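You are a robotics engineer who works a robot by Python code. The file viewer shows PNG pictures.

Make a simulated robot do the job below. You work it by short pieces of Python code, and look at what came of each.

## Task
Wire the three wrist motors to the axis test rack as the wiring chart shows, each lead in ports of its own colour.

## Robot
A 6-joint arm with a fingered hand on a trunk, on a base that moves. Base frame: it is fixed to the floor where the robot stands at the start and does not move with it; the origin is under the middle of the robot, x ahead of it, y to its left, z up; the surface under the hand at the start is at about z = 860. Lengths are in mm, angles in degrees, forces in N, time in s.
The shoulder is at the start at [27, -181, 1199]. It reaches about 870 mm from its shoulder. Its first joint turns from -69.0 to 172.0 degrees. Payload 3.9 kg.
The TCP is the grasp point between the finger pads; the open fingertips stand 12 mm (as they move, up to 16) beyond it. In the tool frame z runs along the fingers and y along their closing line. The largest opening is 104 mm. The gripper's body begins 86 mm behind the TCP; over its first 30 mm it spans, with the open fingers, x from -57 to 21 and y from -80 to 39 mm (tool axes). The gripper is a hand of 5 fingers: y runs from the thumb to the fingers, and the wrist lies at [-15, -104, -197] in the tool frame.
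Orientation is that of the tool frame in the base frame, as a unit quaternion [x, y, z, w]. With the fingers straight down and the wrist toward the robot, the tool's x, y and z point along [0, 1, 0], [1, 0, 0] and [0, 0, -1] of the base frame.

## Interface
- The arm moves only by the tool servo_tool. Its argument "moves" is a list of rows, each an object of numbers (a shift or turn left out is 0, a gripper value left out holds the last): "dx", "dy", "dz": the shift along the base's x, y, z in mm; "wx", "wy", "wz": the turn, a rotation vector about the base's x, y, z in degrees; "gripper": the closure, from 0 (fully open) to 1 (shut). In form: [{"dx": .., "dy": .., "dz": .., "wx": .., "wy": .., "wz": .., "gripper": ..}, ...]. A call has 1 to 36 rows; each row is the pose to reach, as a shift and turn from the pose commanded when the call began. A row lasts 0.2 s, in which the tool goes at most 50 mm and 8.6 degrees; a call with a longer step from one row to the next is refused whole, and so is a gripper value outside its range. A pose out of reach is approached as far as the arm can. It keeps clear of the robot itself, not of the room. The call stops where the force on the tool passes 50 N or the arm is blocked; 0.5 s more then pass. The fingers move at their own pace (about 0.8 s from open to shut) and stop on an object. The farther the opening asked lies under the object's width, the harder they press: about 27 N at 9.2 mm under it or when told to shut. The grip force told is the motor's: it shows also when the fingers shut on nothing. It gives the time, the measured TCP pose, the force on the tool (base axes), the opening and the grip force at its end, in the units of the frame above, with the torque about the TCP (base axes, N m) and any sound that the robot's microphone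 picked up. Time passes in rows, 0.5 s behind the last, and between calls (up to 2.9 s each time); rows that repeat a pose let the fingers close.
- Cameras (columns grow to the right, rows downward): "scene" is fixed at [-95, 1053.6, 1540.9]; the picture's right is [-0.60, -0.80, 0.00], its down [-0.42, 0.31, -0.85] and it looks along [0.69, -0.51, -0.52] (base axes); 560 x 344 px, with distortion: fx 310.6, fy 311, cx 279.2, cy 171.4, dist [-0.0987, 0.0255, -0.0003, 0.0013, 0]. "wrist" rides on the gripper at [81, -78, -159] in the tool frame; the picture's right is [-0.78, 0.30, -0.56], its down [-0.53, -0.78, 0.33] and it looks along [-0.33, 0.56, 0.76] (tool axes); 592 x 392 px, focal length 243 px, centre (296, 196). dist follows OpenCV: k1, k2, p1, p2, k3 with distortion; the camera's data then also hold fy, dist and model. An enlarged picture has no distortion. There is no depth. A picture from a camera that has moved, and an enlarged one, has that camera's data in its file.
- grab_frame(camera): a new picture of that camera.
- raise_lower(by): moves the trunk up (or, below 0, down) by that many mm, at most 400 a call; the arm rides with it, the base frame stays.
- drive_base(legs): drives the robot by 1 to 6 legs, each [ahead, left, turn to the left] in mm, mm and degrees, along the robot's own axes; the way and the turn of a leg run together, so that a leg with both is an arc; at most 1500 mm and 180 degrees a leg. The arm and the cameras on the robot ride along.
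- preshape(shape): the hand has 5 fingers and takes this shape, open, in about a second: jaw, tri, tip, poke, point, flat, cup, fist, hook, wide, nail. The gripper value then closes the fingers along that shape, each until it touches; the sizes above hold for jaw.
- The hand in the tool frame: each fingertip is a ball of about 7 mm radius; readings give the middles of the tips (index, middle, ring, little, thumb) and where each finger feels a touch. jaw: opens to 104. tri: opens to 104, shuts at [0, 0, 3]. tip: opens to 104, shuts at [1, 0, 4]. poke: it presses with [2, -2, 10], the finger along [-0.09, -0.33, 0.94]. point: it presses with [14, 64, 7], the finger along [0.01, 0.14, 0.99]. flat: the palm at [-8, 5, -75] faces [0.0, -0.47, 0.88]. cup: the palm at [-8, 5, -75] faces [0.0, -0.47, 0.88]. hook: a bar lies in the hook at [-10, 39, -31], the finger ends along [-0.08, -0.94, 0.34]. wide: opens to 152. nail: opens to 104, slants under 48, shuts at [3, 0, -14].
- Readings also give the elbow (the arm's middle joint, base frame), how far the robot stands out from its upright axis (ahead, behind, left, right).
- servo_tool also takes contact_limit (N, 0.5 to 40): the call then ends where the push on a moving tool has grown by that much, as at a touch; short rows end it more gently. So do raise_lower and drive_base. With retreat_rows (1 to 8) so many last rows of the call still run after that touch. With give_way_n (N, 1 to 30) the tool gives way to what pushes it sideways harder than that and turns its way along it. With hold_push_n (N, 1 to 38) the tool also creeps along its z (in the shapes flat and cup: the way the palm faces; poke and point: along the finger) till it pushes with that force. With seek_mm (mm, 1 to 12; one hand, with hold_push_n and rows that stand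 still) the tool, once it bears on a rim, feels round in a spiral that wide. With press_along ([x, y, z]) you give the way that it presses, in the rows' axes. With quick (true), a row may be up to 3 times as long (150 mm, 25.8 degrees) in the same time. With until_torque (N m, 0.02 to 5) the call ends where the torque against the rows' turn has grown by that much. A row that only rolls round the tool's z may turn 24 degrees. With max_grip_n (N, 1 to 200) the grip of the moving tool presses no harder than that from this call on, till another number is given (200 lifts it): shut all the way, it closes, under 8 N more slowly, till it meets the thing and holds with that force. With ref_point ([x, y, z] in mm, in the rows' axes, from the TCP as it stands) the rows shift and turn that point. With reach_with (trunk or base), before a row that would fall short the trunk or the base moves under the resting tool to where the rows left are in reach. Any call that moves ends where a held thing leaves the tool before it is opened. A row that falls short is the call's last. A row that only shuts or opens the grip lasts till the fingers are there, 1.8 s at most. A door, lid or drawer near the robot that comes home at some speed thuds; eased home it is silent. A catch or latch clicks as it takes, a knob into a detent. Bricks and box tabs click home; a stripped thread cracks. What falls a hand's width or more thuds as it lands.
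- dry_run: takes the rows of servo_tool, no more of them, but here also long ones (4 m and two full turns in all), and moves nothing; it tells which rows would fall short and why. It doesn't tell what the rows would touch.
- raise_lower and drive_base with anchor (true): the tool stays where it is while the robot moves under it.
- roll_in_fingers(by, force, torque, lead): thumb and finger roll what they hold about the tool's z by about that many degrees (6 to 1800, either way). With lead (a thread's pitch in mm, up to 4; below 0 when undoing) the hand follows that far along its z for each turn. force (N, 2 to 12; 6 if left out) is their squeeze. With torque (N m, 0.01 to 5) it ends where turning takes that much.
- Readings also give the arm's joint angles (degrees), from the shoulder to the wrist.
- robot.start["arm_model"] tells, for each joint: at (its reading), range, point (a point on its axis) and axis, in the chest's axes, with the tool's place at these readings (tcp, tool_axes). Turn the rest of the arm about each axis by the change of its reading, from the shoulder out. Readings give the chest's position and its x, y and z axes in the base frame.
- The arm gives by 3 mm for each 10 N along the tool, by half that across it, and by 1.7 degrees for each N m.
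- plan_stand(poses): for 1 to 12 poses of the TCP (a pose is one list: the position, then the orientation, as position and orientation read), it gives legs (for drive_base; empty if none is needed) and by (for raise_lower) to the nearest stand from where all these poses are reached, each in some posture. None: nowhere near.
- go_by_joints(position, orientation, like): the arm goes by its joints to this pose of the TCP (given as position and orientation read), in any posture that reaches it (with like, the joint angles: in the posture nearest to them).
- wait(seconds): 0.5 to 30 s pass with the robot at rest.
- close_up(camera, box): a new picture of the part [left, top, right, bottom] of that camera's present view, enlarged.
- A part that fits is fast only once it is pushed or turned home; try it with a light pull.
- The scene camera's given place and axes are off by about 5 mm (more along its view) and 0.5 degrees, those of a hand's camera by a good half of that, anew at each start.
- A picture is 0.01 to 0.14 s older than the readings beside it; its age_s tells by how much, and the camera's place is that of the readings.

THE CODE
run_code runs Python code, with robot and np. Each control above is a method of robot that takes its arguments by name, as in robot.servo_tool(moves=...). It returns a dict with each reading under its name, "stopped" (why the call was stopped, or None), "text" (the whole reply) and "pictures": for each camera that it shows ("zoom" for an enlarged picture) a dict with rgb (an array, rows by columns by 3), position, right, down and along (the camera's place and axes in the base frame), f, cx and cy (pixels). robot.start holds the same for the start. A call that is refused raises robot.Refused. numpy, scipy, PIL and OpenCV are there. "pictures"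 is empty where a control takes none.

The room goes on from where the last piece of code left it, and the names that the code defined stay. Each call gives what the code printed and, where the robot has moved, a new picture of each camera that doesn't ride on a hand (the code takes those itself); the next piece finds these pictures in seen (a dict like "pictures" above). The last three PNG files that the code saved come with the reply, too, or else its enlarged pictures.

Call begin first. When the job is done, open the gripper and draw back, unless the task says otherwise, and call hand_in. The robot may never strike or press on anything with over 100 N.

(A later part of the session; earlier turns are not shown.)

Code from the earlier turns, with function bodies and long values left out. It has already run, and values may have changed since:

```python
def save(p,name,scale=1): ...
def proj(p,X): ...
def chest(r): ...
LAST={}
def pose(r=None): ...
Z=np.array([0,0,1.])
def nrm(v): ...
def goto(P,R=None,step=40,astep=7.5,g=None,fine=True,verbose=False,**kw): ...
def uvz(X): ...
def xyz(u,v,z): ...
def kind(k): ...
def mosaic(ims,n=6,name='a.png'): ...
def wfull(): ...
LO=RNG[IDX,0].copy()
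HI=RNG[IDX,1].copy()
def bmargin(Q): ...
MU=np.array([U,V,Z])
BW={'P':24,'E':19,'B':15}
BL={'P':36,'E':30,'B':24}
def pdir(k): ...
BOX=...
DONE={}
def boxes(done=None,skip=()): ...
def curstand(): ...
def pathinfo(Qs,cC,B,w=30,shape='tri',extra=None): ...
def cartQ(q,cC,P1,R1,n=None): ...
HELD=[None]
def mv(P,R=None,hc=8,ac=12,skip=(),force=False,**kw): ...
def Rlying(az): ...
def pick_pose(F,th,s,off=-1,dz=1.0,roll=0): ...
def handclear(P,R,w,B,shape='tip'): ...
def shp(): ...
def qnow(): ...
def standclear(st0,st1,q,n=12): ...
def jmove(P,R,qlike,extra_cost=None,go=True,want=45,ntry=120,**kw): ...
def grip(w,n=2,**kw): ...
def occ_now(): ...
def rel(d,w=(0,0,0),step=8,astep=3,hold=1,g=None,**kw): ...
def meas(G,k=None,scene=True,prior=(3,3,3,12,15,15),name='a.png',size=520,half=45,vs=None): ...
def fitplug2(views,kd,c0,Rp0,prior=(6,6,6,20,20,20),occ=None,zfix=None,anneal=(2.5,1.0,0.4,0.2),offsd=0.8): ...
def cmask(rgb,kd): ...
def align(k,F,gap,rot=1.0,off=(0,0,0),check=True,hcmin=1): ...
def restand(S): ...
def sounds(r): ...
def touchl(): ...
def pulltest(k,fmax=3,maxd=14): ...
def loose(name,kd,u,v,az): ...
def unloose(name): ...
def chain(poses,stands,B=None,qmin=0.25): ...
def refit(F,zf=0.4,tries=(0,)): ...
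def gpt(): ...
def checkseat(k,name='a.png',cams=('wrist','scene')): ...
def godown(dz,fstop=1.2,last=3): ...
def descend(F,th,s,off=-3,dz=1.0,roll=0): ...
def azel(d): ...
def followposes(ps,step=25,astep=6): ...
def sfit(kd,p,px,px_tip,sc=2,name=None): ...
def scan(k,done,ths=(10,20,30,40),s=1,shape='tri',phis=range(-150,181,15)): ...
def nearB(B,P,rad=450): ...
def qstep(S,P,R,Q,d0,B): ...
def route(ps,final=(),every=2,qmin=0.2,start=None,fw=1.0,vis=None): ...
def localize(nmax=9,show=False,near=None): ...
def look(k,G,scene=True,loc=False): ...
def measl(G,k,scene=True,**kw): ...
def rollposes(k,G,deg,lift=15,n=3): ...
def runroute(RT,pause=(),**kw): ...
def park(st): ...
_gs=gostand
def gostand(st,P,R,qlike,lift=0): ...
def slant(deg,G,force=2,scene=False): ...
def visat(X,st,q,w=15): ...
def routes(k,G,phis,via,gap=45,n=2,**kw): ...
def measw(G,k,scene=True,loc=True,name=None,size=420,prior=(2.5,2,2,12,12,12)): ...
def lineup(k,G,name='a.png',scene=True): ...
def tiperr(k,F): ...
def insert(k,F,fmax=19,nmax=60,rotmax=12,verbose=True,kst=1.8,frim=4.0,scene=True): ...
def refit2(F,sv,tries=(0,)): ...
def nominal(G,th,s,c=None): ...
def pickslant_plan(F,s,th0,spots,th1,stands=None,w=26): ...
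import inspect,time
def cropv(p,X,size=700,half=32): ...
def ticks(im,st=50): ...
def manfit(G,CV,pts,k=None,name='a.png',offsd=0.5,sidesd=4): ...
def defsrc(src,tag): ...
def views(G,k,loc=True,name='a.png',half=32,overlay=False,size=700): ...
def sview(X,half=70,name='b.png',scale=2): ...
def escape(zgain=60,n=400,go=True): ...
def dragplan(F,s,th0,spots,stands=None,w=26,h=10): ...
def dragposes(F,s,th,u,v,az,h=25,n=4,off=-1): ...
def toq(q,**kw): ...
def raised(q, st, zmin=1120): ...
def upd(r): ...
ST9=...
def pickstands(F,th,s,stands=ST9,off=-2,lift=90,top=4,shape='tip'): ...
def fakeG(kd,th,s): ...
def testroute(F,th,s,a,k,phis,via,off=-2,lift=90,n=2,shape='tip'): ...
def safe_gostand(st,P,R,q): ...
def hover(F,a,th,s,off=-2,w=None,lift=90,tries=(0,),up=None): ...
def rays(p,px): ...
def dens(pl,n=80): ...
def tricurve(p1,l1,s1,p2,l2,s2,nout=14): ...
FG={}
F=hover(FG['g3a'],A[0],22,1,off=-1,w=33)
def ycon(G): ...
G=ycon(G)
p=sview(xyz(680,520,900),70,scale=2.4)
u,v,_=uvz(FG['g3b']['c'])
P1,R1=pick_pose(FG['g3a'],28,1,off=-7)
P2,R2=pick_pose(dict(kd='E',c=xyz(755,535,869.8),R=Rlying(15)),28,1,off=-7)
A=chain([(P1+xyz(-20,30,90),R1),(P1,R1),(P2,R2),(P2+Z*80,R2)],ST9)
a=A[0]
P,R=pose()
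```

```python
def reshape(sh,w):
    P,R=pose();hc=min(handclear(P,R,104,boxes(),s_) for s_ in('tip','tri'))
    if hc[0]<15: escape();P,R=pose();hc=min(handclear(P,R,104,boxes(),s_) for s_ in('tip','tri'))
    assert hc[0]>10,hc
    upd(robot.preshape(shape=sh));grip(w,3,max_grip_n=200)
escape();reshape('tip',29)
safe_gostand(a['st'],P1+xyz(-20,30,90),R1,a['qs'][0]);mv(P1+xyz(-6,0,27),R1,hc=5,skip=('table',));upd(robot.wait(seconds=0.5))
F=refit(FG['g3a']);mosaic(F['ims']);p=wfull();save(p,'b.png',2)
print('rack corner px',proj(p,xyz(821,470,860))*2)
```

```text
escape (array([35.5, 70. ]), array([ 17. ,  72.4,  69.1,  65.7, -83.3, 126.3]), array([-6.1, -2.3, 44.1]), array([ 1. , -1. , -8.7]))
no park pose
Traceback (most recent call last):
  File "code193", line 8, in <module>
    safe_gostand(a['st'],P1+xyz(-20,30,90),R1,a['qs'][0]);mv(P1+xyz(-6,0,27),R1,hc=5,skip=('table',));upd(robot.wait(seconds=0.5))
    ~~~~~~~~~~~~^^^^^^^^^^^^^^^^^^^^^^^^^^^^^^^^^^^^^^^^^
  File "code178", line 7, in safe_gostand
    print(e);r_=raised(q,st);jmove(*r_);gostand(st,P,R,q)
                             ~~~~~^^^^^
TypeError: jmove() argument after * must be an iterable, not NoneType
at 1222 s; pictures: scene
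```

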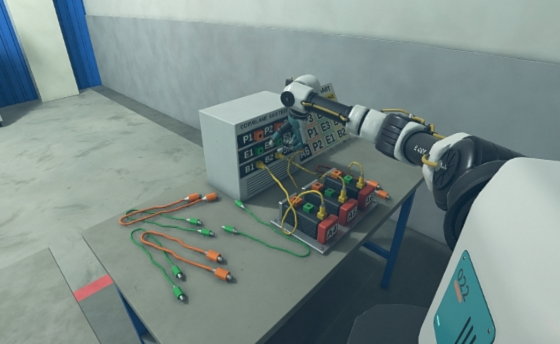

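```python
def parkany(st,qlike,n=1500):
    s0=curstand();z=max(s0[3],st[3]);cC=chest(LAST);B=boxes();rs=np.random.RandomState(0);q0=qnow();t=rs.rand(n,1)
    Q=np.clip(q0*(1-t)+np.array(qlike)*t+rs.randn(n,6)*[14,14,20,15,15,10],LO+12,HI-12);I=pathinfo(Q,cC,B,LAST['grip_width'],shp(),HELD[0]);Y=I['P']@MU.T
    ok=(I['hand']>60)&(I['arm']>60)&(I['self']>30)&(I['sv']>0.12)&(Y[:,2]>960)&(Y[:,0]>330);cost=np.abs(Q-q0).max(1)+np.abs(Q-qlike).max(1)+0.2*(np.abs(Q-q0).sum(1)+np.abs(Q-qlike).sum(1))
    good=lambda q:min(standclear((*s0[:3],z),(*st[:3],z),q)+standclear((*s0[:3],z),(s0[0],s0[1],st[2],z),q,5)+standclear((st[0],st[1],s0[2],z),(*st[:3],z),q,5)+standclear((*s0[:3],z),(st[0],st[1],s0[2],z),q)+standclear((s0[0],s0[1],st[2],z),(*st[:3],z),q))>45
    for i in [i for i in np.argsort(cost) if ok[i]][:120]:
        if good(Q[i]): return I['P'][i],I['R'][i],Q[i]
    raise RuntimeError('no parking at all')
def safe_gostand(st,P,R,q):
    try: gostand(st,P,R,q)
    except RuntimeError as e:
        if 'park' not in str(e) and 'drive clearance' not in str(e): raise
        r_=parkany(st,q);print('park at',uvz(r_[0]));jmove(*r_);_gs(st,P,R,q,0)
safe_gostand(a['st'],P1+xyz(-20,30,90),R1,a['qs'][0]);mv(P1+xyz(-6,0,27),R1,hc=5,skip=('table',));upd(robot.wait(seconds=0.5))
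F=refit(FG['g3a']);mosaic(F['ims']);p=wfull();save(p,'b.png',2)
print('rack corner px',proj(p,xyz(821,470,860))*2)
```

```text
park at [764.7 607.6 979.9]
path n 14 bad 0 hand 54 arm 101 self 86 sv 0.09 uvz [724. 382. 980.] [ 770.  608. 1095.] q [ 32.  32.  69.  16. -85. 118.]
stand [  80.   798.3   29.9 1338.9]
path n 9 bad 0 hand 37 arm 107 self 58 sv 0.31 uvz [783. 517. 964.] [822. 613. 992.] q [ 24.  29.  69. -19. -88. 122.]
refit [815.2 484.7 870.4] (-5.4, -0.2) d [ 3.6 -1.8  0.6  0.9  0.2 -1.6] cost 25
rack corner px [549.7 466.9]
at 1233 s; pictures: scene, a.png, b.png
```

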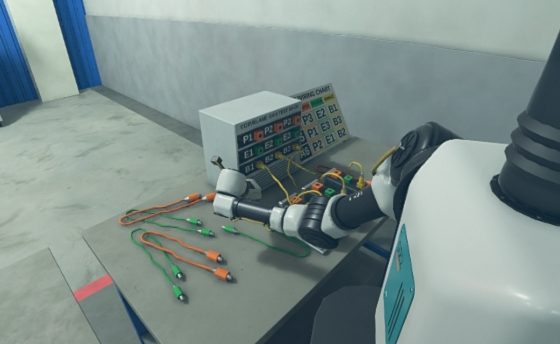

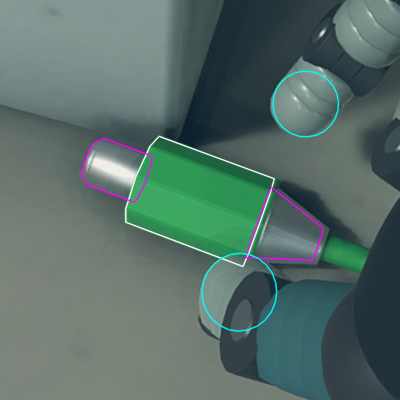

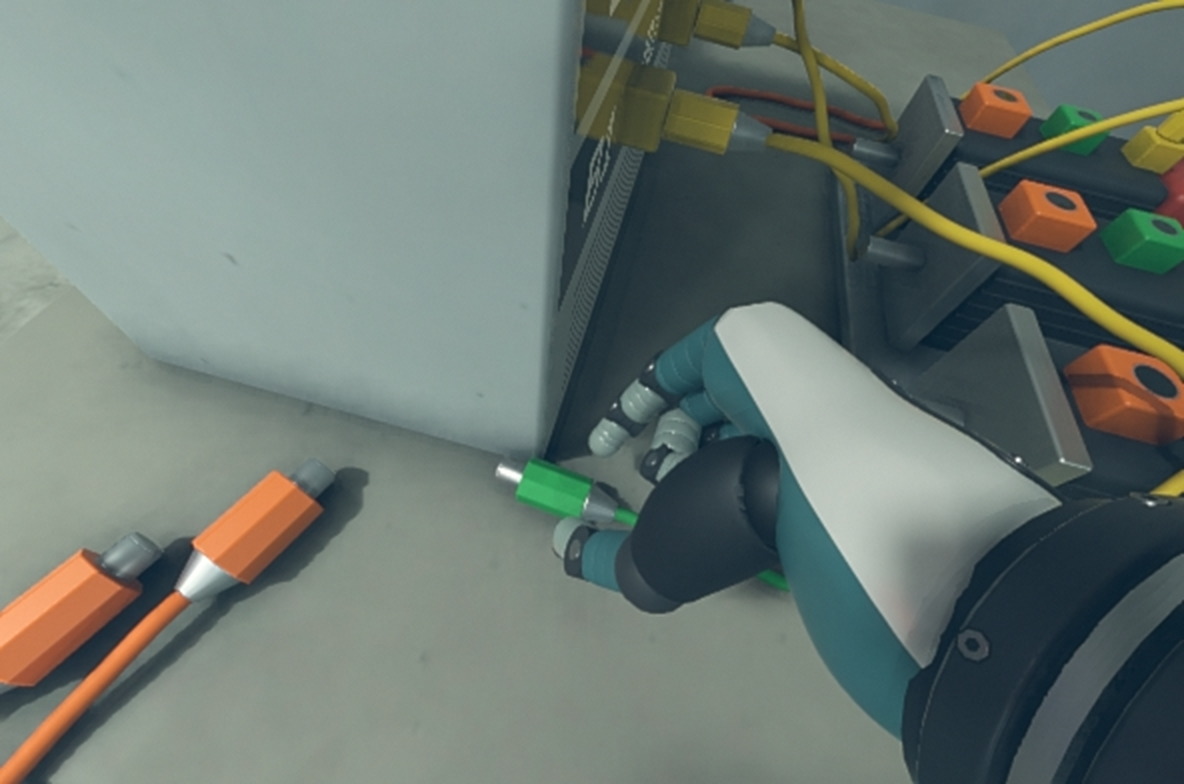

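```python
P,R=descend(F,28,1,off=-8,dz=0);print(handclear(*pose(),29,boxes(skip=('table',)),'tip'))
upd(robot.servo_tool(moves=[{'gripper':1}]*4,max_grip_n=10));upd(robot.wait(seconds=0.5));print(LAST['fingertips'][0],LAST['fingertips'][4],LAST['grasp_force'],touchl())
rel(xyz(-8,4,4),step=3,hold=1)
P2,R2=pick_pose(dict(kd='E',c=xyz(760,528,869.8),R=Rlying(12)),28,1,off=-8,dz=0)
goto(P2+Z*5,R2,step=8,astep=3);upd(robot.wait(seconds=0.5));godown(6,last=6);print(LAST['fingertips'][0],LAST['fingertips'][4],LAST['mean force'])
grip(33,3,max_grip_n=200);rel([0,0,26],hold=2)
F=refit(dict(kd='E',c=xyz(760,528,869.8),R=Rlying(12)),tries=(0,-20,20));mosaic(F['ims']);p=wfull();save(p,'b.png',2)
```

```text
down: z 873.6 (aim 872.6) left 0.0 F [-0.4  0.2 -0.6] 
(7.2, 'rack', 0)
[1.0, 13.9, 3.1] [0.5, -15.8, 1.7] 10.5 ['touch: [[0.6, 10.0, 3.8], -, -, -, [0.3, -9.9, 3.3]]']
[1.0, 13.9, 3.1] [0.3, -15.9, 2.7] [-0.63, -0.29, 1.26]
refit [759.3 529.2 870.3] (13.2, 0.8) d [-0.4  1.3  0.5  1.4 -0.7  1.2] cost 26
at 1254 s; pictures: scene, a.png, b.png
```

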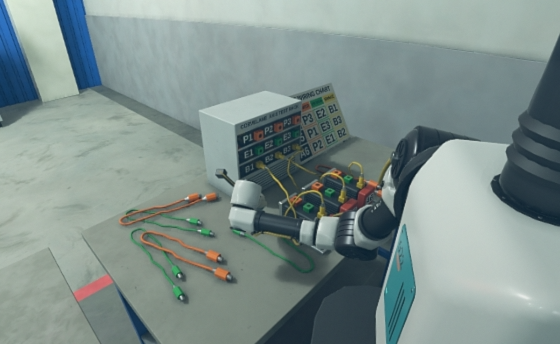

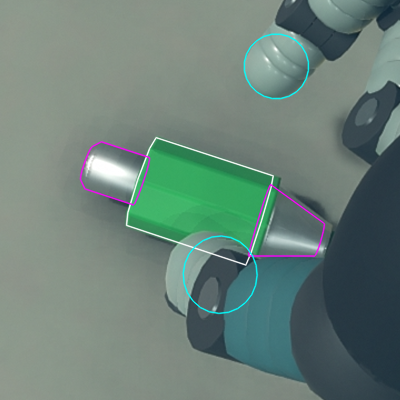

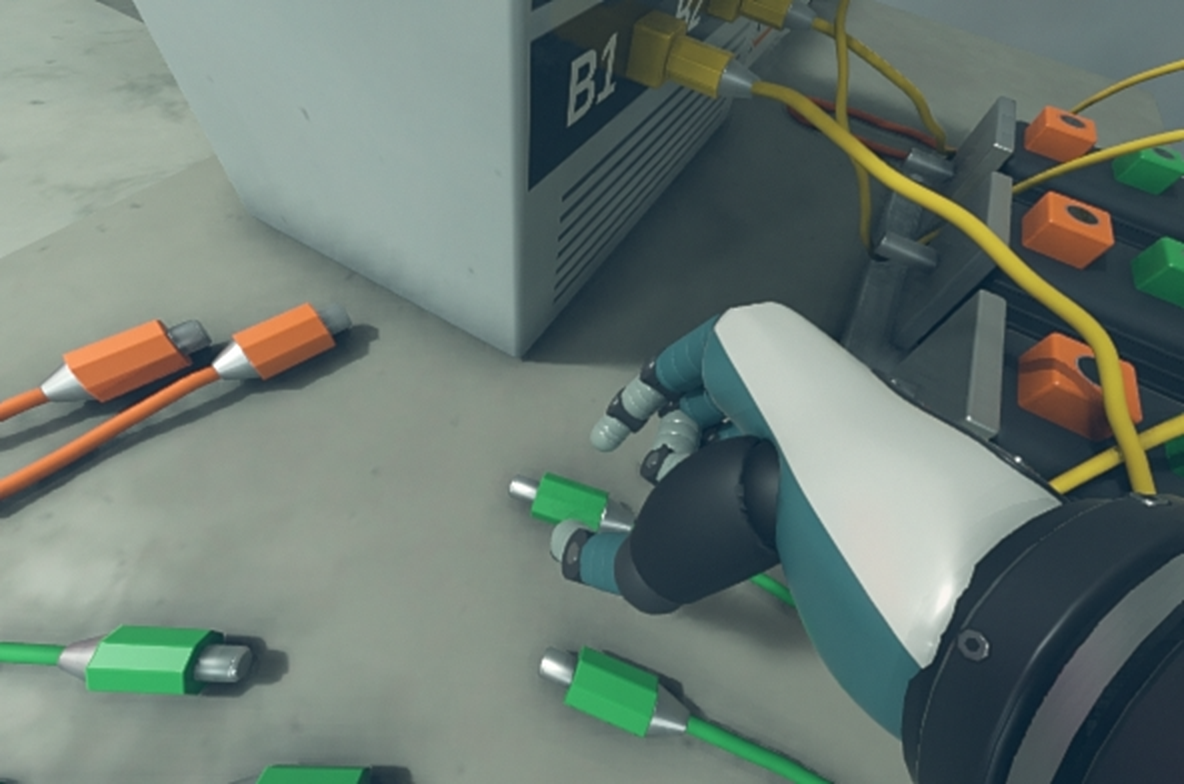

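```python
FG['g3a']=F;P,R=pick_pose(F,15,1,off=-1.5);mv(P+Z*45,R,hc=3,skip=('table',));print(handclear(*pose(),104,boxes(skip=('table',)),'tri'))
upd(robot.preshape(shape='tri'));grip(33,3,max_grip_n=200);mv(P+Z*26,R,hc=3,skip=('table',));upd(robot.wait(seconds=0.5));F=refit(F)
def deep(F,th,s,off,dz=2.5,extra=5.5,roll=0):
    P,R=descend(F,th,s,off=off,dz=dz,roll=roll);left=godown(extra,fstop=1.2,last=extra);f=LAST['mean force'][2]
    if f>2.2: rel([0,0,0.5],hold=2)
    print('  deeper by %.1f F %.1f -> %.1f z %.1f'%(extra-left,f,LAST['mean force'][2],pose()[0][2]));F['ct']=F['ct']-R.T@Z*(left-extra)
def state(): T=np.array(LAST['fingertips']);return 'gf %.1f w %.1f I %s M %s T %s'%(LAST['grasp_force'],LAST['grip_width'],T[0],T[1],T[4])
deep(F,15,1,-1.5)
upd(robot.servo_tool(moves=[{'gripper':1}]*4,max_grip_n=200));upd(robot.wait(seconds=0.5));print(state(),LAST['mean force'],touchl())
rel([0,0,12],hold=2,step=6);ims=[]
for i in range(3):
    G=meas(F if i==0 else G,None,name=None,size=450,scene=False);ims+=G['ims'];ycon(G);print(state(),touchl());upd(robot.wait(seconds=4))
mosaic(ims)
```

```text
(29.1, 'Lg3b1', 16)
refit [761.2 529.3 870.3] (13.1, 0.4) d [ 1.8 -0.2  0.   0.7 -0.4 -0.1] cost 24
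  down: z 875.2 (aim 875.4) left 0.0 F [-0.2  0.2  0.3] 
  deeper by 2.0 F 2.0 -> 2.0 z 875.7
gf 18.9 w 14.0 I [ 7.8 13.   4.1] M [-10.1  14.2   3. ] T [ -0.5 -15.7   2.3] [0.82, 0.35, 1.2] ['touch: [[7.5, 10.0, 3.4], [-9.6, 10.0, 3.3], -, -, [-0.1, -9.9, 1.8]]']
in hand c [ 5.3 -4.  -2.6] theta 16.1 side -1.1 | sd [0.2 0.4 0.9 2.  0.9 0.7] cost 14
  ct [ 2.3 -1.   3.7]
gf 18.9 w 14.0 I [ 7.8 13.   4.1] M [-10.1  14.2   3. ] T [ -0.5 -15.7   2.3] ['touch: [[7.7, 9.7, 4.1], [-9.9, 9.3, 2.3], -, -, [0.3, -10.2, 1.6]]']
in hand c [ 5.3 -5.  -3.3] theta 16.7 side -3.8 | sd [0.2 0.6 0.7 1.8 0.8 0.8] cost 7
  ct [ 1.1 -0.9  5.3]
gf 19.0 w 13.2 I [ 9.  13.   3.8] M [-10.1  14.2   3. ] T [ -2.4 -15.4   3.2] ['touch: [[8.9, 7.8, 3.6], [-10.3, 9.8, 3.8], -, -, [-1.3, -11.6, 2.9]]']
in hand c [ 6.1 -5.2 -3.3] theta 15.5 side -0.7 | sd [0.2 0.6 0.7 1.8 0.8 0.8] cost 9
  ct [ 1.6 -0.8  6.1]
gf 19.3 w 12.4 I [ 7.8 12.5  4.2] M [-8.8 14.1  4.2] T [  0.5 -14.9   2.9] ['touch: [[7.5, 9.4, 3.6], [-9.2, 9.2, 3.1], -, -, [0.1, -11.2, 2.2]]']
at 1282 s; pictures: scene, a.png
```

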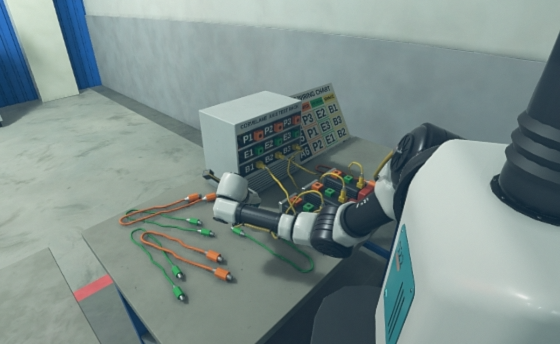

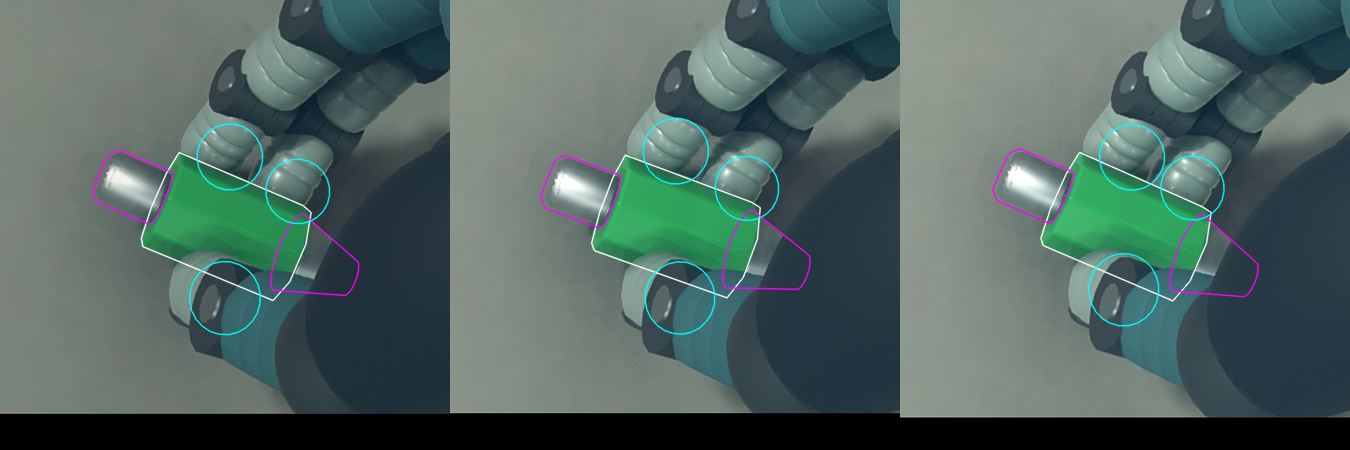

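```python
import io,contextlib
def quiet(f,*a,**k):
    with contextlib.redirect_stdout(io.StringIO()): return f(*a,**k)
pv=F['vs'][0]
for dims in ((19,28),(19,30),(20,29),(20,30),(20,31),(21,30)):
    BW['E'],BL['E']=dims;f=fitplug2([pv],'E',F['c'],F['R'],zfix=(860.3+dims[0]/2,0.4),prior=(6,6,4,10,2,15));print(dims,round(f['cost'],1),end='; ')
BW['E'],BL['E']=20,30;print()
def wbox():
    r=robot.close_up(camera='wrist',box=[240,195,350,280]);return r['pictures']['zoom']['rgb']
I=[]
for i in range(3):
    I.append(wbox());print(state())
    if i<2: upd(robot.wait(seconds=8))
mosaic([I[0],I[2],np.clip(128+2*(I[2].astype(int)-I[0]),0,255).astype('uint8')])
```

```text
(19, 28) 68.0; (19, 30) 53.5; (20, 29) 57.9; (20, 30) 60.4; (20, 31) 76.8; (21, 30) 80.3; 
gf 19.3 w 13.4 I [ 8.9 13.5  3.9] M [-8.8 14.1  4.2] T [  0.5 -14.9   2.9]
gf 19.0 w 13.4 I [10.3 12.6  3.9] M [-8.9 13.4  3.4] T [  1.1 -15.2   2.7]
gf 19.2 w 12.4 I [10.3 12.6  3.9] M [-9.4 13.9  5.1] T [ -0.1 -14.6   3. ]
at 1298 s; pictures: scene, a.png
```

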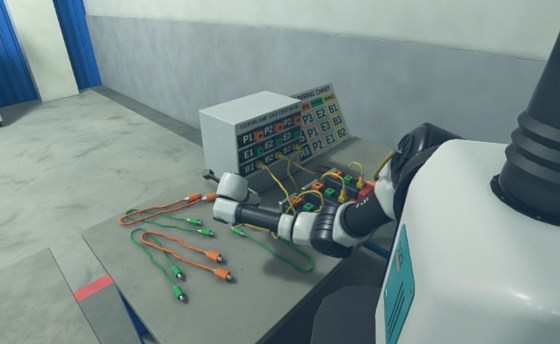

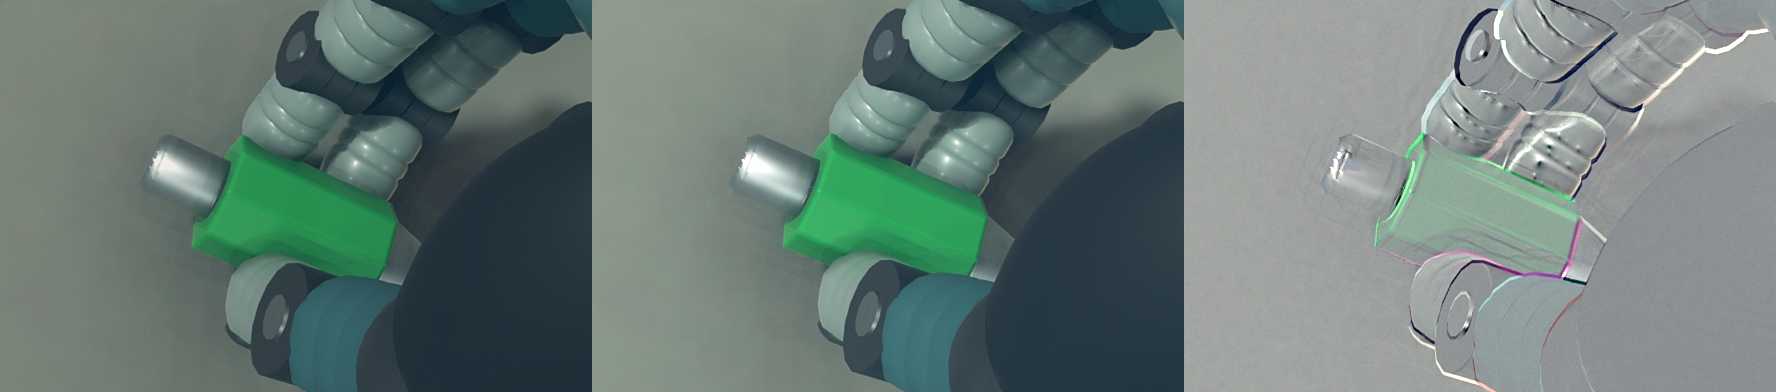

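```python
sv=[(FG['g3b']['vs'][0],FG['g3b']),(F['vs'][0],F)];o=occ_now()
for dims in ((18.5,29),(19,28),(19,29),(19,30),(19.5,29.5),(20,29),(20,30)):
    BW['E'],BL['E']=dims;f=fitplug2([sv[0][0]],'E',sv[0][1]['c'],sv[0][1]['R'],zfix=(860.3+dims[0]/2,0.4),prior=(6,6,4,10,2,15));print(dims,round(f['cost'],1),end='; ')
print()
BW['E'],BL['E']=19.4,29.5
G=meas(ycon(G),None,name=None,scene=False,prior=(2,1,2,10,8,5));G=ycon(G)
rel([0,0,60],step=12,hold=2);print(state())
RTs=routes('E1',G,(45,55),via=[(745,470,1030)])
```

```text
(18.5, 29) 8.4; (19, 28) 4.6; (19, 29) 7.9; (19, 30) 14.3; (19.5, 29.5) 10.7; (20, 29) 10.8; (20, 30) 17.0; 
  ct [ 1.5 -0.7  6.3]
in hand c [ 2.2 -0.8  5.1] theta 14.3 side -2.0 | sd [0.2 0.5 0.6 3.  0.8 0.7] cost 7
  ct [ 2.1 -0.7  5.3]
gf 18.8 w 12.5 I [10.3 12.6  3.9] M [-9.4 13.9  5.1] T [ -0.1 -14.6   3. ]
carry phi 45 turn 47 hand (33.0, 'CA4B_20', 8)
route 1.16 path 0.63 final 0.83 [(2, [20.0, 725.0, 30.0, 1340.0]), (4, [20.0, 575.0, 30.0, 1340.0])] [ 56.  36.  43.  26. -93. 105.]
   home (10.3, 'P1', 21) seen True
carry phi 55 turn 57 hand (32.1, 'CA4B_20', 8)
route 1.15 path 0.66 final 0.79 [(2, [20.0, 725.0, 30.0, 1340.0]), (4, [80.0, 575.0, 30.0, 1340.0])] [ 31.  50.  74.  57. -95. 122.]
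   home (11.6, 'P1', 19) seen True
at 1299 s; pictures: scene, 1574_zoom.png
```

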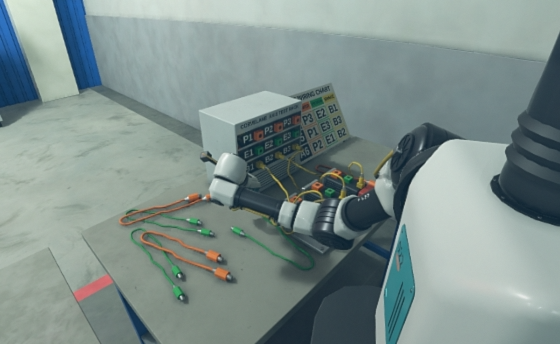

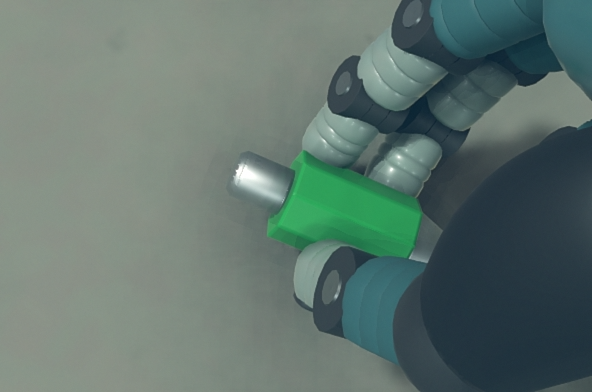

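```python
BW['E'],BL['E']=19.3,29
def watch(G,tag=''):
    G2=quiet(meas,G,None,name=None,scene=False,prior=(2,1,2,10,10,6),size=260,half=40);G2=quiet(ycon,G2);dt=G2['Rt'][:,0];T=np.array(LAST['fingertips']);n=np.cross(dt,[0,1,0])*np.sign(dt[0]);tips=T[[0,1,4]] if shp()=='tri' else T[[0,4]]
    e=(G2['ct']-tips)@n;print('  %s ct %s th %.0f side %.0f beyond %s gf %.0f F %s cost %.0f'%(tag,G2['ct'],np.degrees(np.arctan2(dt[2],abs(dt[0]))),np.degrees(np.arcsin(dt[1])),e,LAST['grasp_force'],uvz(LAST['force']),G2['cost']));WIM.append(G2['ims'][0]);G2['beyond']=e;return G2
def runwatch(RT,G,step=22,astep=6,piece=2,lim=2.5):
    global WIM;WIM=[];sw=dict(RT['sw']);n=len(RT['ps']);cuts=sorted(set([0,n]+list(sw)+list(range(0,n,piece))));G=watch(G,'start');e0=G['beyond'].mean()
    try:
        for i,j in zip(cuts,cuts[1:]+[None]):
            if i in sw: quiet(restand,sw[i]);assert not LAST['stopped'],LAST['stopped']
            if j is not None: followposes(RT['ps'][i:j],step=step,astep=astep)
            G=watch(G,str(i));CUR['G']=G;CUR['i']=j
            if G['beyond'].mean()>max(e0+lim,3.5): raise RuntimeError('plug is creeping out')
    finally: mosaic(WIM,name='c.png')
    return G
CUR={}
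G=runwatch(RTs[55],G)
upd(robot.wait(seconds=1));G=measw(G,'E1',True,loc=False,prior=(3,3,3,12,12,8),name='a.png',size=600)
```

```text
start ct [ 2.3 -0.7  5.3] th 14 side -2 beyond [ 3.3 -2.8  1.6] gf 19 F [-0.   1.6 -0.7] cost 7
follow: hand 35 arm 88 self 69 sv 0.14 mg 20
  0 ct [ 1.3 -1.   6.9] th 14 side -1 beyond [ 4.3 -0.9  3.7] gf 19 F [-0.1 -0.1  0.1] cost 20
follow: hand 32 arm 91 self 144 sv 0.10 mg 17
  2 ct [ 1.  -1.6  6.2] th 18 side 4 beyond [5.1 0.2 3.7] gf 18 F [-0.1  0.  -1. ] cost 18
  4 ct [ 0.4 -0.9  7.1] th 19 side 4 beyond [6.3 1.1 4. ] gf 18 F [-0.9 -0.6 -0.2] cost 30
Traceback (most recent call last):
  File "code199", line 17, in <module>
    G=runwatch(RTs[55],G)
  File "code199", line 13, in runwatch
    if G['beyond'].mean()>max(e0+lim,3.5): raise RuntimeError('plug is creeping out')
                                           ^^^^^^^^^^^^^^^^^^^^^^^^^^^^^^^^^^^^^^^^^^
RuntimeError: plug is creeping out
at 1312 s; pictures: scene, c.png
```

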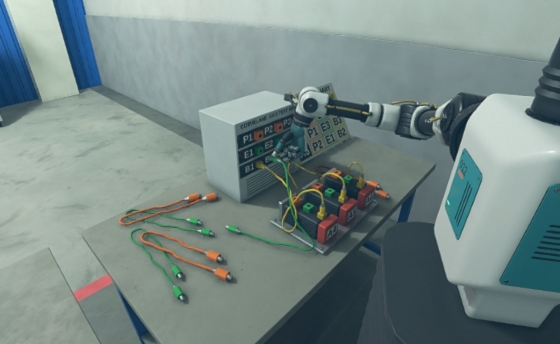

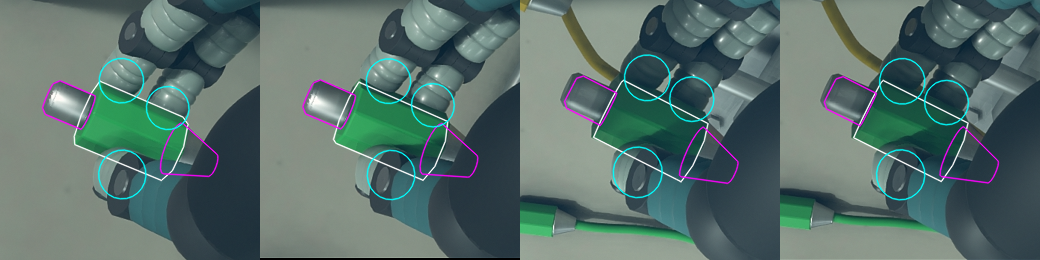

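```python
G=CUR['G'];G=measw(G,'E1',True,loc=False,prior=(3,3,3,12,12,8),name='a.png',size=700);print(state(),touchl())
```

```text
in hand c [ 0.7 -0.3  7.5] theta 13.4 side 0.7 | sd [0.1 0.7 0.6 0.3 0.5 0.5] cost 68
  tip-port uvz [-49.2   5.2  -1.9] axis [100.  -3.  -3.] tilt 2.5
    off [0.3 0.2 0.1]
gf 18.5 w 12.9 I [ 9.2 12.   3.5] M [-7.9 13.9  3.1] T [ -0.2 -14.8   2.7] ['touch: [[8.9, 10.9, 4.2], [-8.5, 10.7, 3.0], -, -, [0.6, -10.2, 2.9]]']
at 1312 s; pictures: a.png
```

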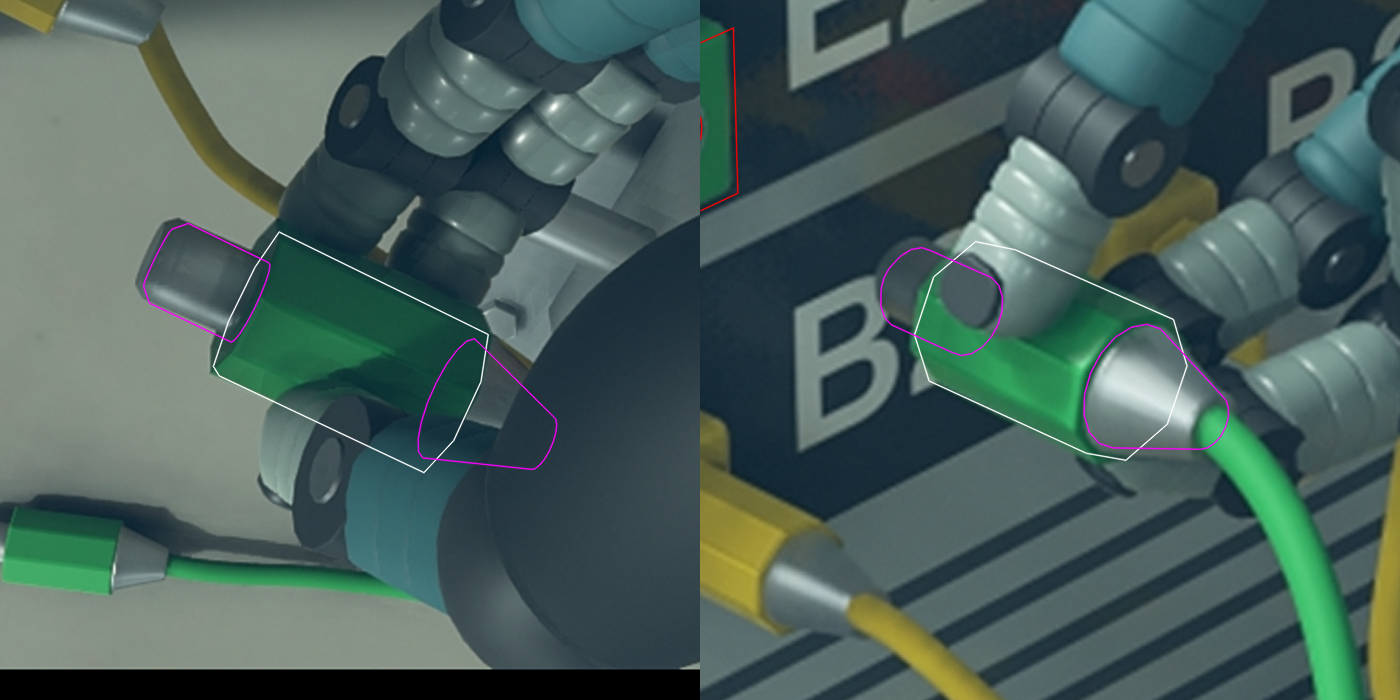

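```python
ims=[]
for p in G['vs']:
    q=cropv(p,G['c'],400,32);k=p['f']/((G['c']-p['position'])@p['along']);m=cmask(p['rgb'],'E');q2=cropv(dict(p,rgb=(np.dstack([m]*3)*255).astype('uint8')),G['c'],400,32);ims+=[q['rgb'],q2['rgb']]
mosaic(ims)
p=G['vs'][0]
def samp(p,X): u,v=proj(p,X);return np.asarray(p['rgb'])[int(v)-1:int(v)+2,int(u)-1:int(u)+2].reshape(-1,3).mean(0).round()
q=dict(p);k=p['f']/((G['c']-p['position'])@p['along']);u,v=proj(p,G['c']);sc=700/(90*k);im=np.asarray(p['rgb']).astype(float)
for (x,y) in ((285,232),(275,245),(300,280),(380,300),(450,335),(260,350),(330,200),(450,270),(200,270),(120,400),(300,430),(440,470)):
    print((x,y),im[int(v+(y-350)/sc)-1:int(v+(y-350)/sc)+2,int(u+(x-350)/sc)-1:int(u+(x-350)/sc)+2].reshape(-1,3).mean(0).round(),end=' ')
```

```text
(285, 232) [19. 56. 54.] (275, 245) [39. 65. 65.] (300, 280) [25. 75. 61.] (380, 300) [22. 79. 61.] (450, 335) [19. 67. 57.] (260, 350) [ 35. 105.  71.] (330, 200) [41. 61. 66.] (450, 270) [32. 53. 60.] (200, 270) [ 86. 102. 102.] (120, 400) [136. 148. 135.] (300, 430) [ 96. 121. 117.] (440, 470) [39. 78. 85.]
at 1312 s; pictures: a.png
```

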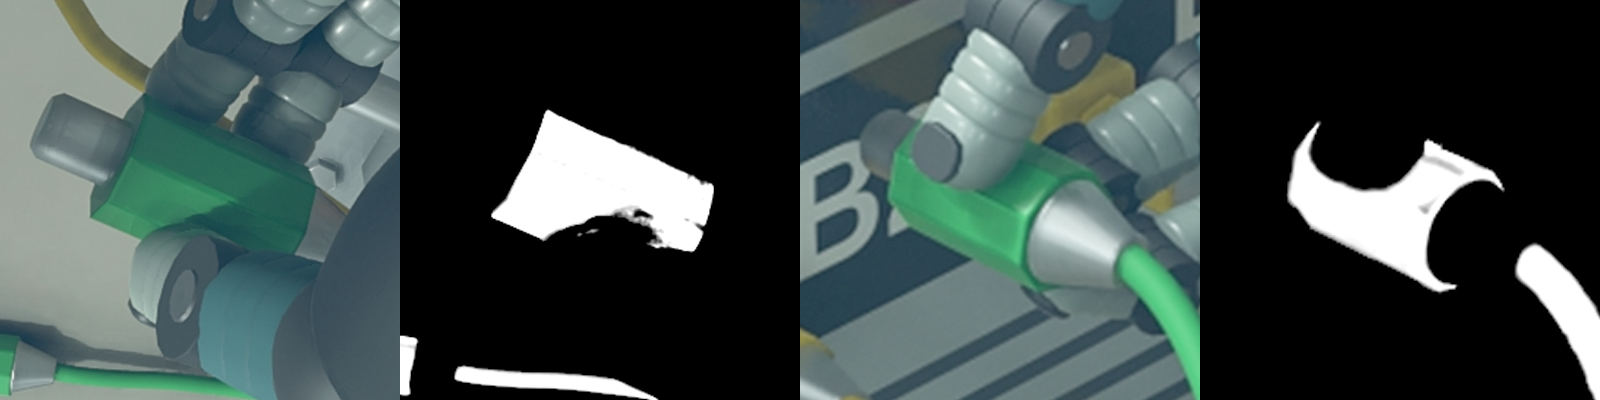

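```python
src=inspect.getsource(cmask).replace("f=b-0.4*a-0.04;gate=cl((b-0.02)/0.03)*cl((-a-0.1)/0.06);lo=0.1","f=b-0.6*a-0.06;gate=cl((b+0.018)/0.02)*cl((-a-0.11)/0.06);lo=0.1");defsrc(src,'cmask')
ims=[]
for p in G['vs']:
    m=cmask(p['rgb'],'E');ims+=[cropv(dict(p,rgb=(np.dstack([m]*3)*255).astype('uint8')),G['c'],400,32)['rgb']]
mosaic(ims,name='b.png')
G=measw(G,'E1',True,loc=False,prior=(3,3,3,12,12,8));align('E1',G,18);G=measw(G,'E1',True,loc=True,prior=(2.5,2,2,12,8,6),name='a.png',size=700);print(state())
```

```text
in hand c [1.4 0.2 6.5] theta 13.2 side -1.2 | sd [0.2 0.6 0.6 2.8 0.5 0.5] cost 46
  tip-port uvz [-48.5   5.3  -1.1] axis [100.  -2.   0.] tilt 1.1
    off [ 0.6  1.  -0.1]
  align turn 1.1 shift [30.6 -5.9  1.3] | home: hand (10.6, 'P1', 19) arm 35 mg 19 sv 0.20
  loc ['A6P', 'A6E'] tcp shift [0.7 0.2 0.7] sd [1.  0.9 1.2] rms 0.06
in hand c [ 0.9 -0.1  7.4] theta 12.3 side -0.9 | sd [0.2 0.5 0.8 1.6 0.5 0.5] cost 35
  tip-port uvz [-17.5  -0.3   1.2] axis [100.  -2.   1.] tilt 1.1
    off [-0.9  0.1 -0.3]
gf 19.2 w 12.8 I [ 9.2 12.   3.5] M [-7.9 13.9  3.1] T [ -0.2 -14.8   2.7]
at 1315 s; pictures: scene, b.png, a.png
```

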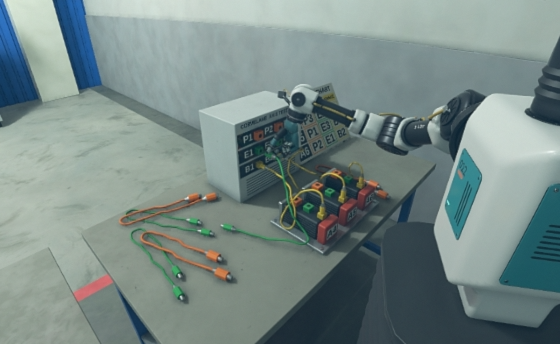

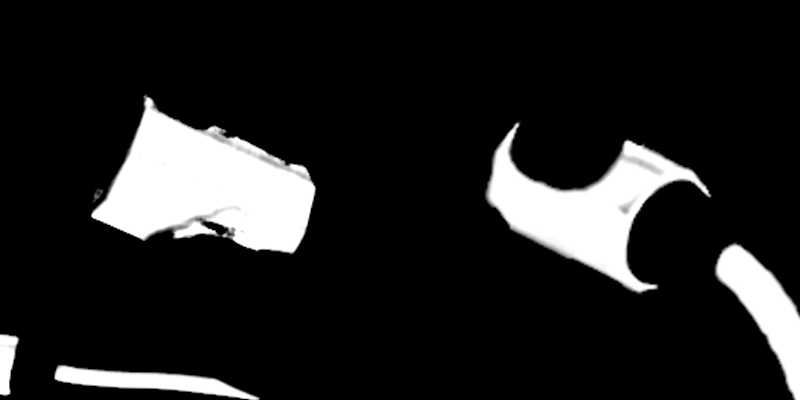

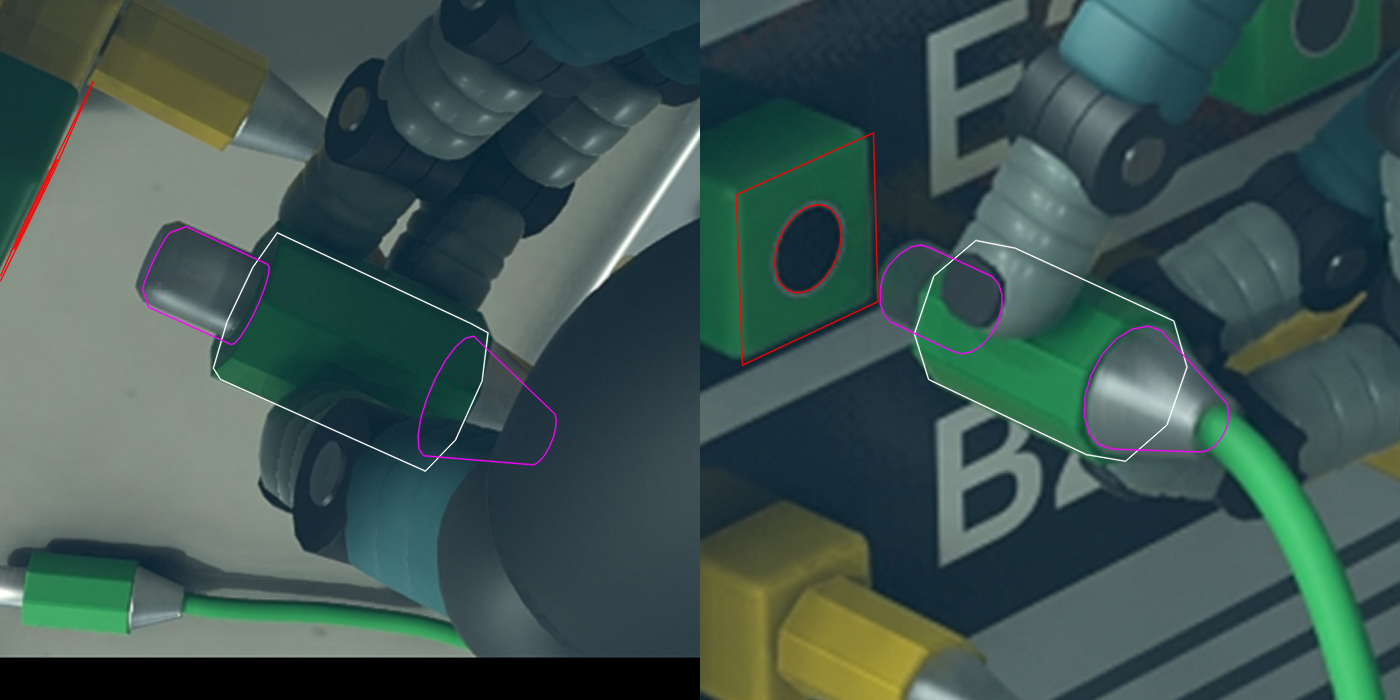

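```python
align('E1',G,4)
G,CV=views(G,'E1',loc=False,half=36)
```

```text
align turn 1.1 shift [13.6 -0.3 -1.1] | home: hand (9.9, 'P1', 19) arm 33 mg 19 sv 0.21
  view 0 {'top': [614.0, 471.0], 'base': [498.0, 418.0], 'tip': [134.0, 251.0]} port [109. 259.]
  view 1 {'top': [571.0, 448.0], 'base': [472.0, 404.0], 'tip': [184.0, 276.0]} port [159. 270.]
  predicted gap 2.0 err [ 0.  -1.7 -0.6]
at 1316 s; pictures: scene, a.png, b.png
```

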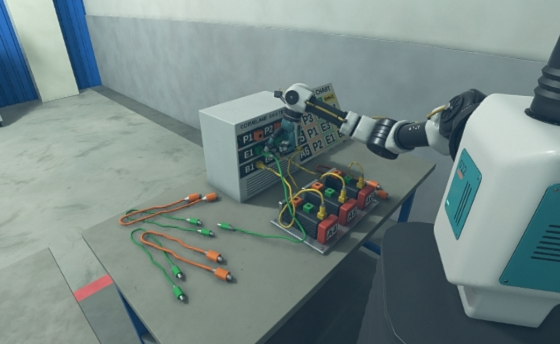

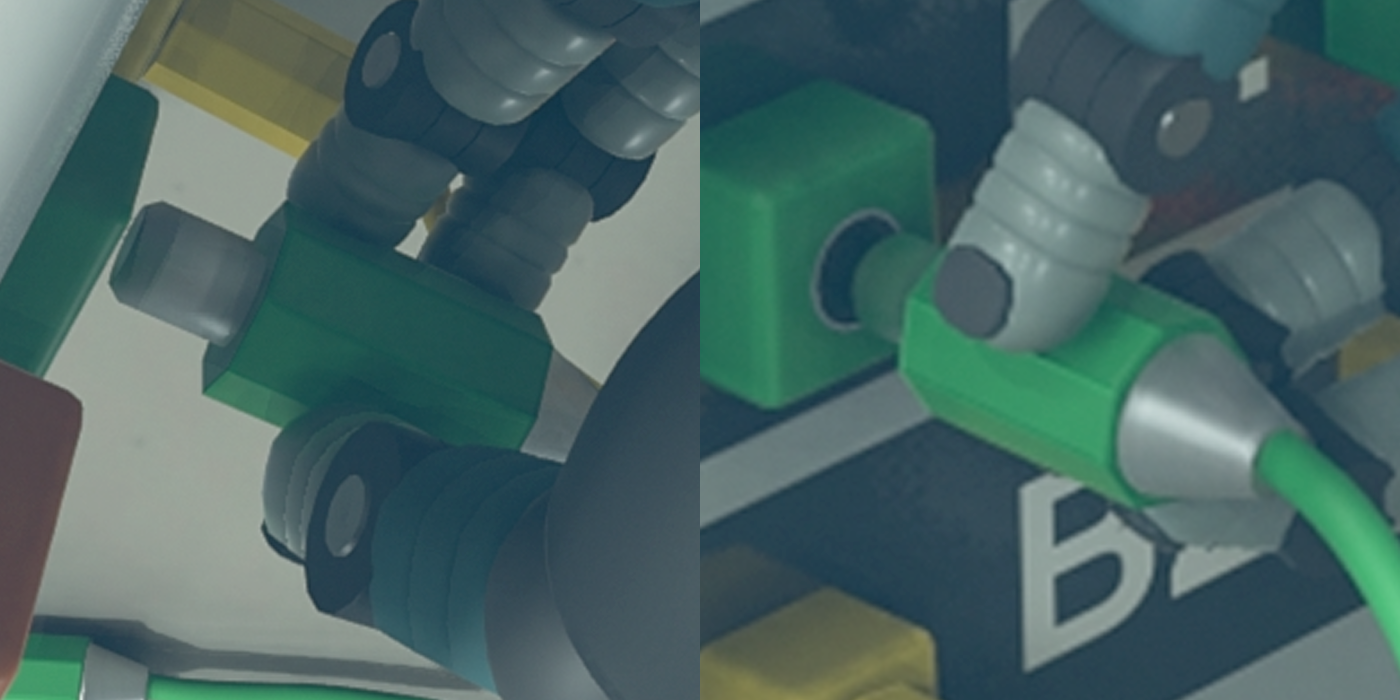

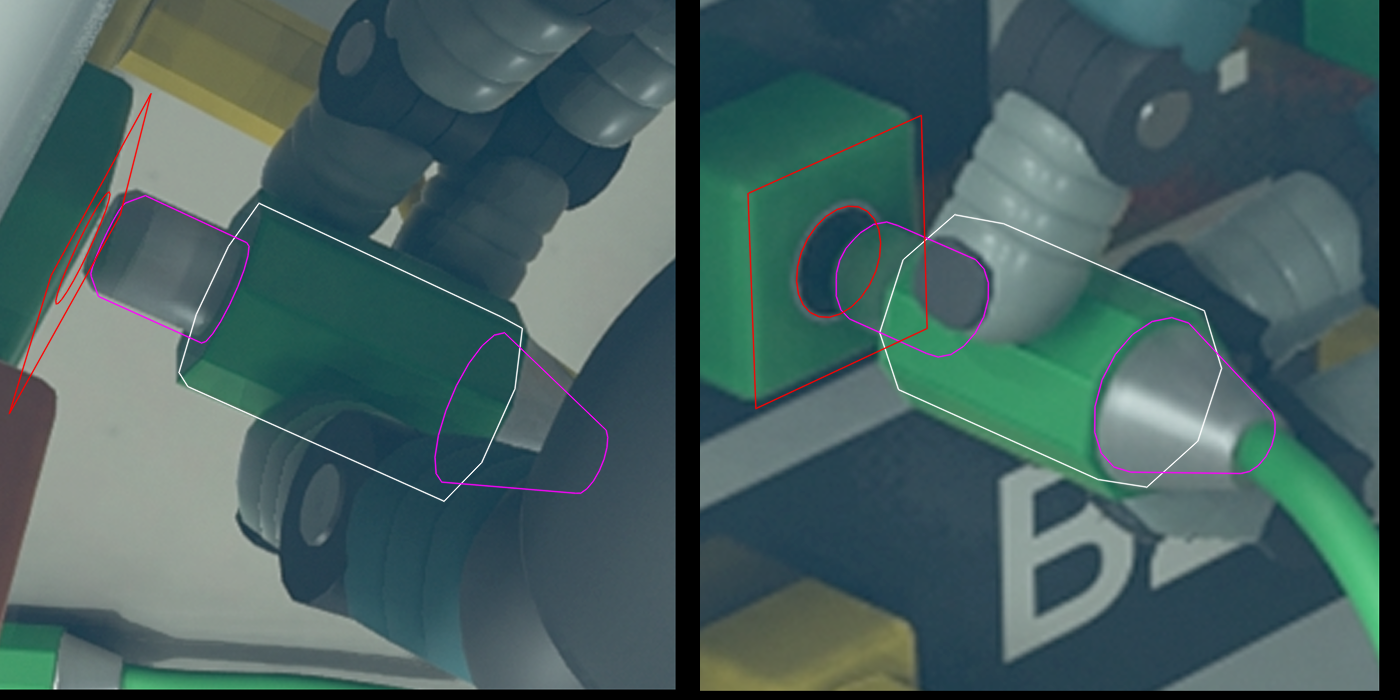

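```python
G['c']=G['c']+xyz(-0.5,0.2,-0.7);G['Pc']=G['Pc']+xyz(-0.5,0.2,-0.7)
ok=insert('E1',G,remeasure=False,fmax=22);print(ok,state())
ims=checkseat('E1')
```

```text
17.5 in 10.9 F [-11.8   0.5   0.2] M [ -7. -24.   3.] rot [-0. -3. -4.] gf 27 th 1  
  18.6 in 12.8 F [-10.5   0.    0.7] M [ -3. -42.  -3.] rot [-0. -3. -4.] gf 27 th 1  ['heard: snap']
  snap after 19 steps; moved [14.6  0.5 -0.9] F [-10.5   0.    0.7]
True gf 26.9 w 11.6 I [ 7.7 12.5  3.7] M [-8.6 12.8  3.7] T [  0.7 -14.9   3.5]
at 1339 s; pictures: scene, a.png
```

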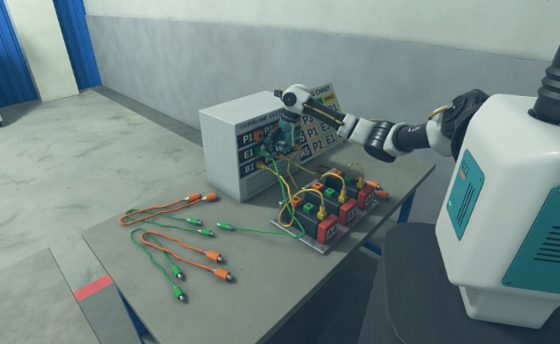

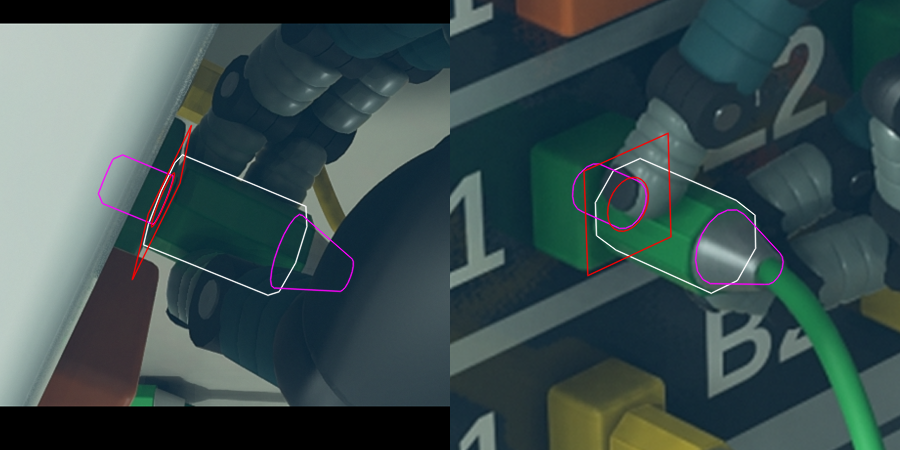

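```python
def bestrelease(k,ws=None):
    # choose the opening and the way out by clearance
    P,R=pose();d=pdir(k);z=R[:,2];a=nrm(z-d*(z@d));kd=kind(k);B=boxes(skip=(k,)+tuple(n for n in BOX if n[0]=='C'));best=None
    for w in ws or (BW[kd]+10,BW[kd]+14,BW[kd]+18):
        for ca,cd in ((38,13),(32,25),(20,35),(40,5)):
            v=-a*ca-d*cd;h=[handclear(P+v*t,R,w,B,shp())[0] for t in (0,0.2,0.4,0.7,1)]
            Q=cartQ(qnow(),chest(LAST),P+v,R)
            if Q is None or bmargin(Q[-1])<2: continue
            sc=min(min(h),8)+w*0.15+min(h[-1],20)*0.05+ca*0.01
            if best is None or sc>best[0]: best=(sc,w,v,np.round(h))
    _,w,v,h=best;print('  release w',w,'v',uvz(v),h)
    grip(w,3,max_grip_n=200);HELD[0]=None;DONE[k]=1;r=rel(v,step=10,contact_limit=5,hold=2);print('  released; F',uvz(r['mean force']),r['stopped'] or '',sounds(r) or '')
if pulltest('E1'): bestrelease('E1')
ims=checkseat('E1');p=sview(xyz(680,480,940),70,scale=2.4)
```

```text
pull: cmd 9.0 moved [-1.7  0.4 -0.1] F [3.5 0.6 3.4]
  release w 37.3 v [-13.  -31.1  21.9] [11. 13. 15. 18. 22.]
  released; F [0.1 0.1 0.1]
at 1350 s; pictures: scene, a.png, b.png
```

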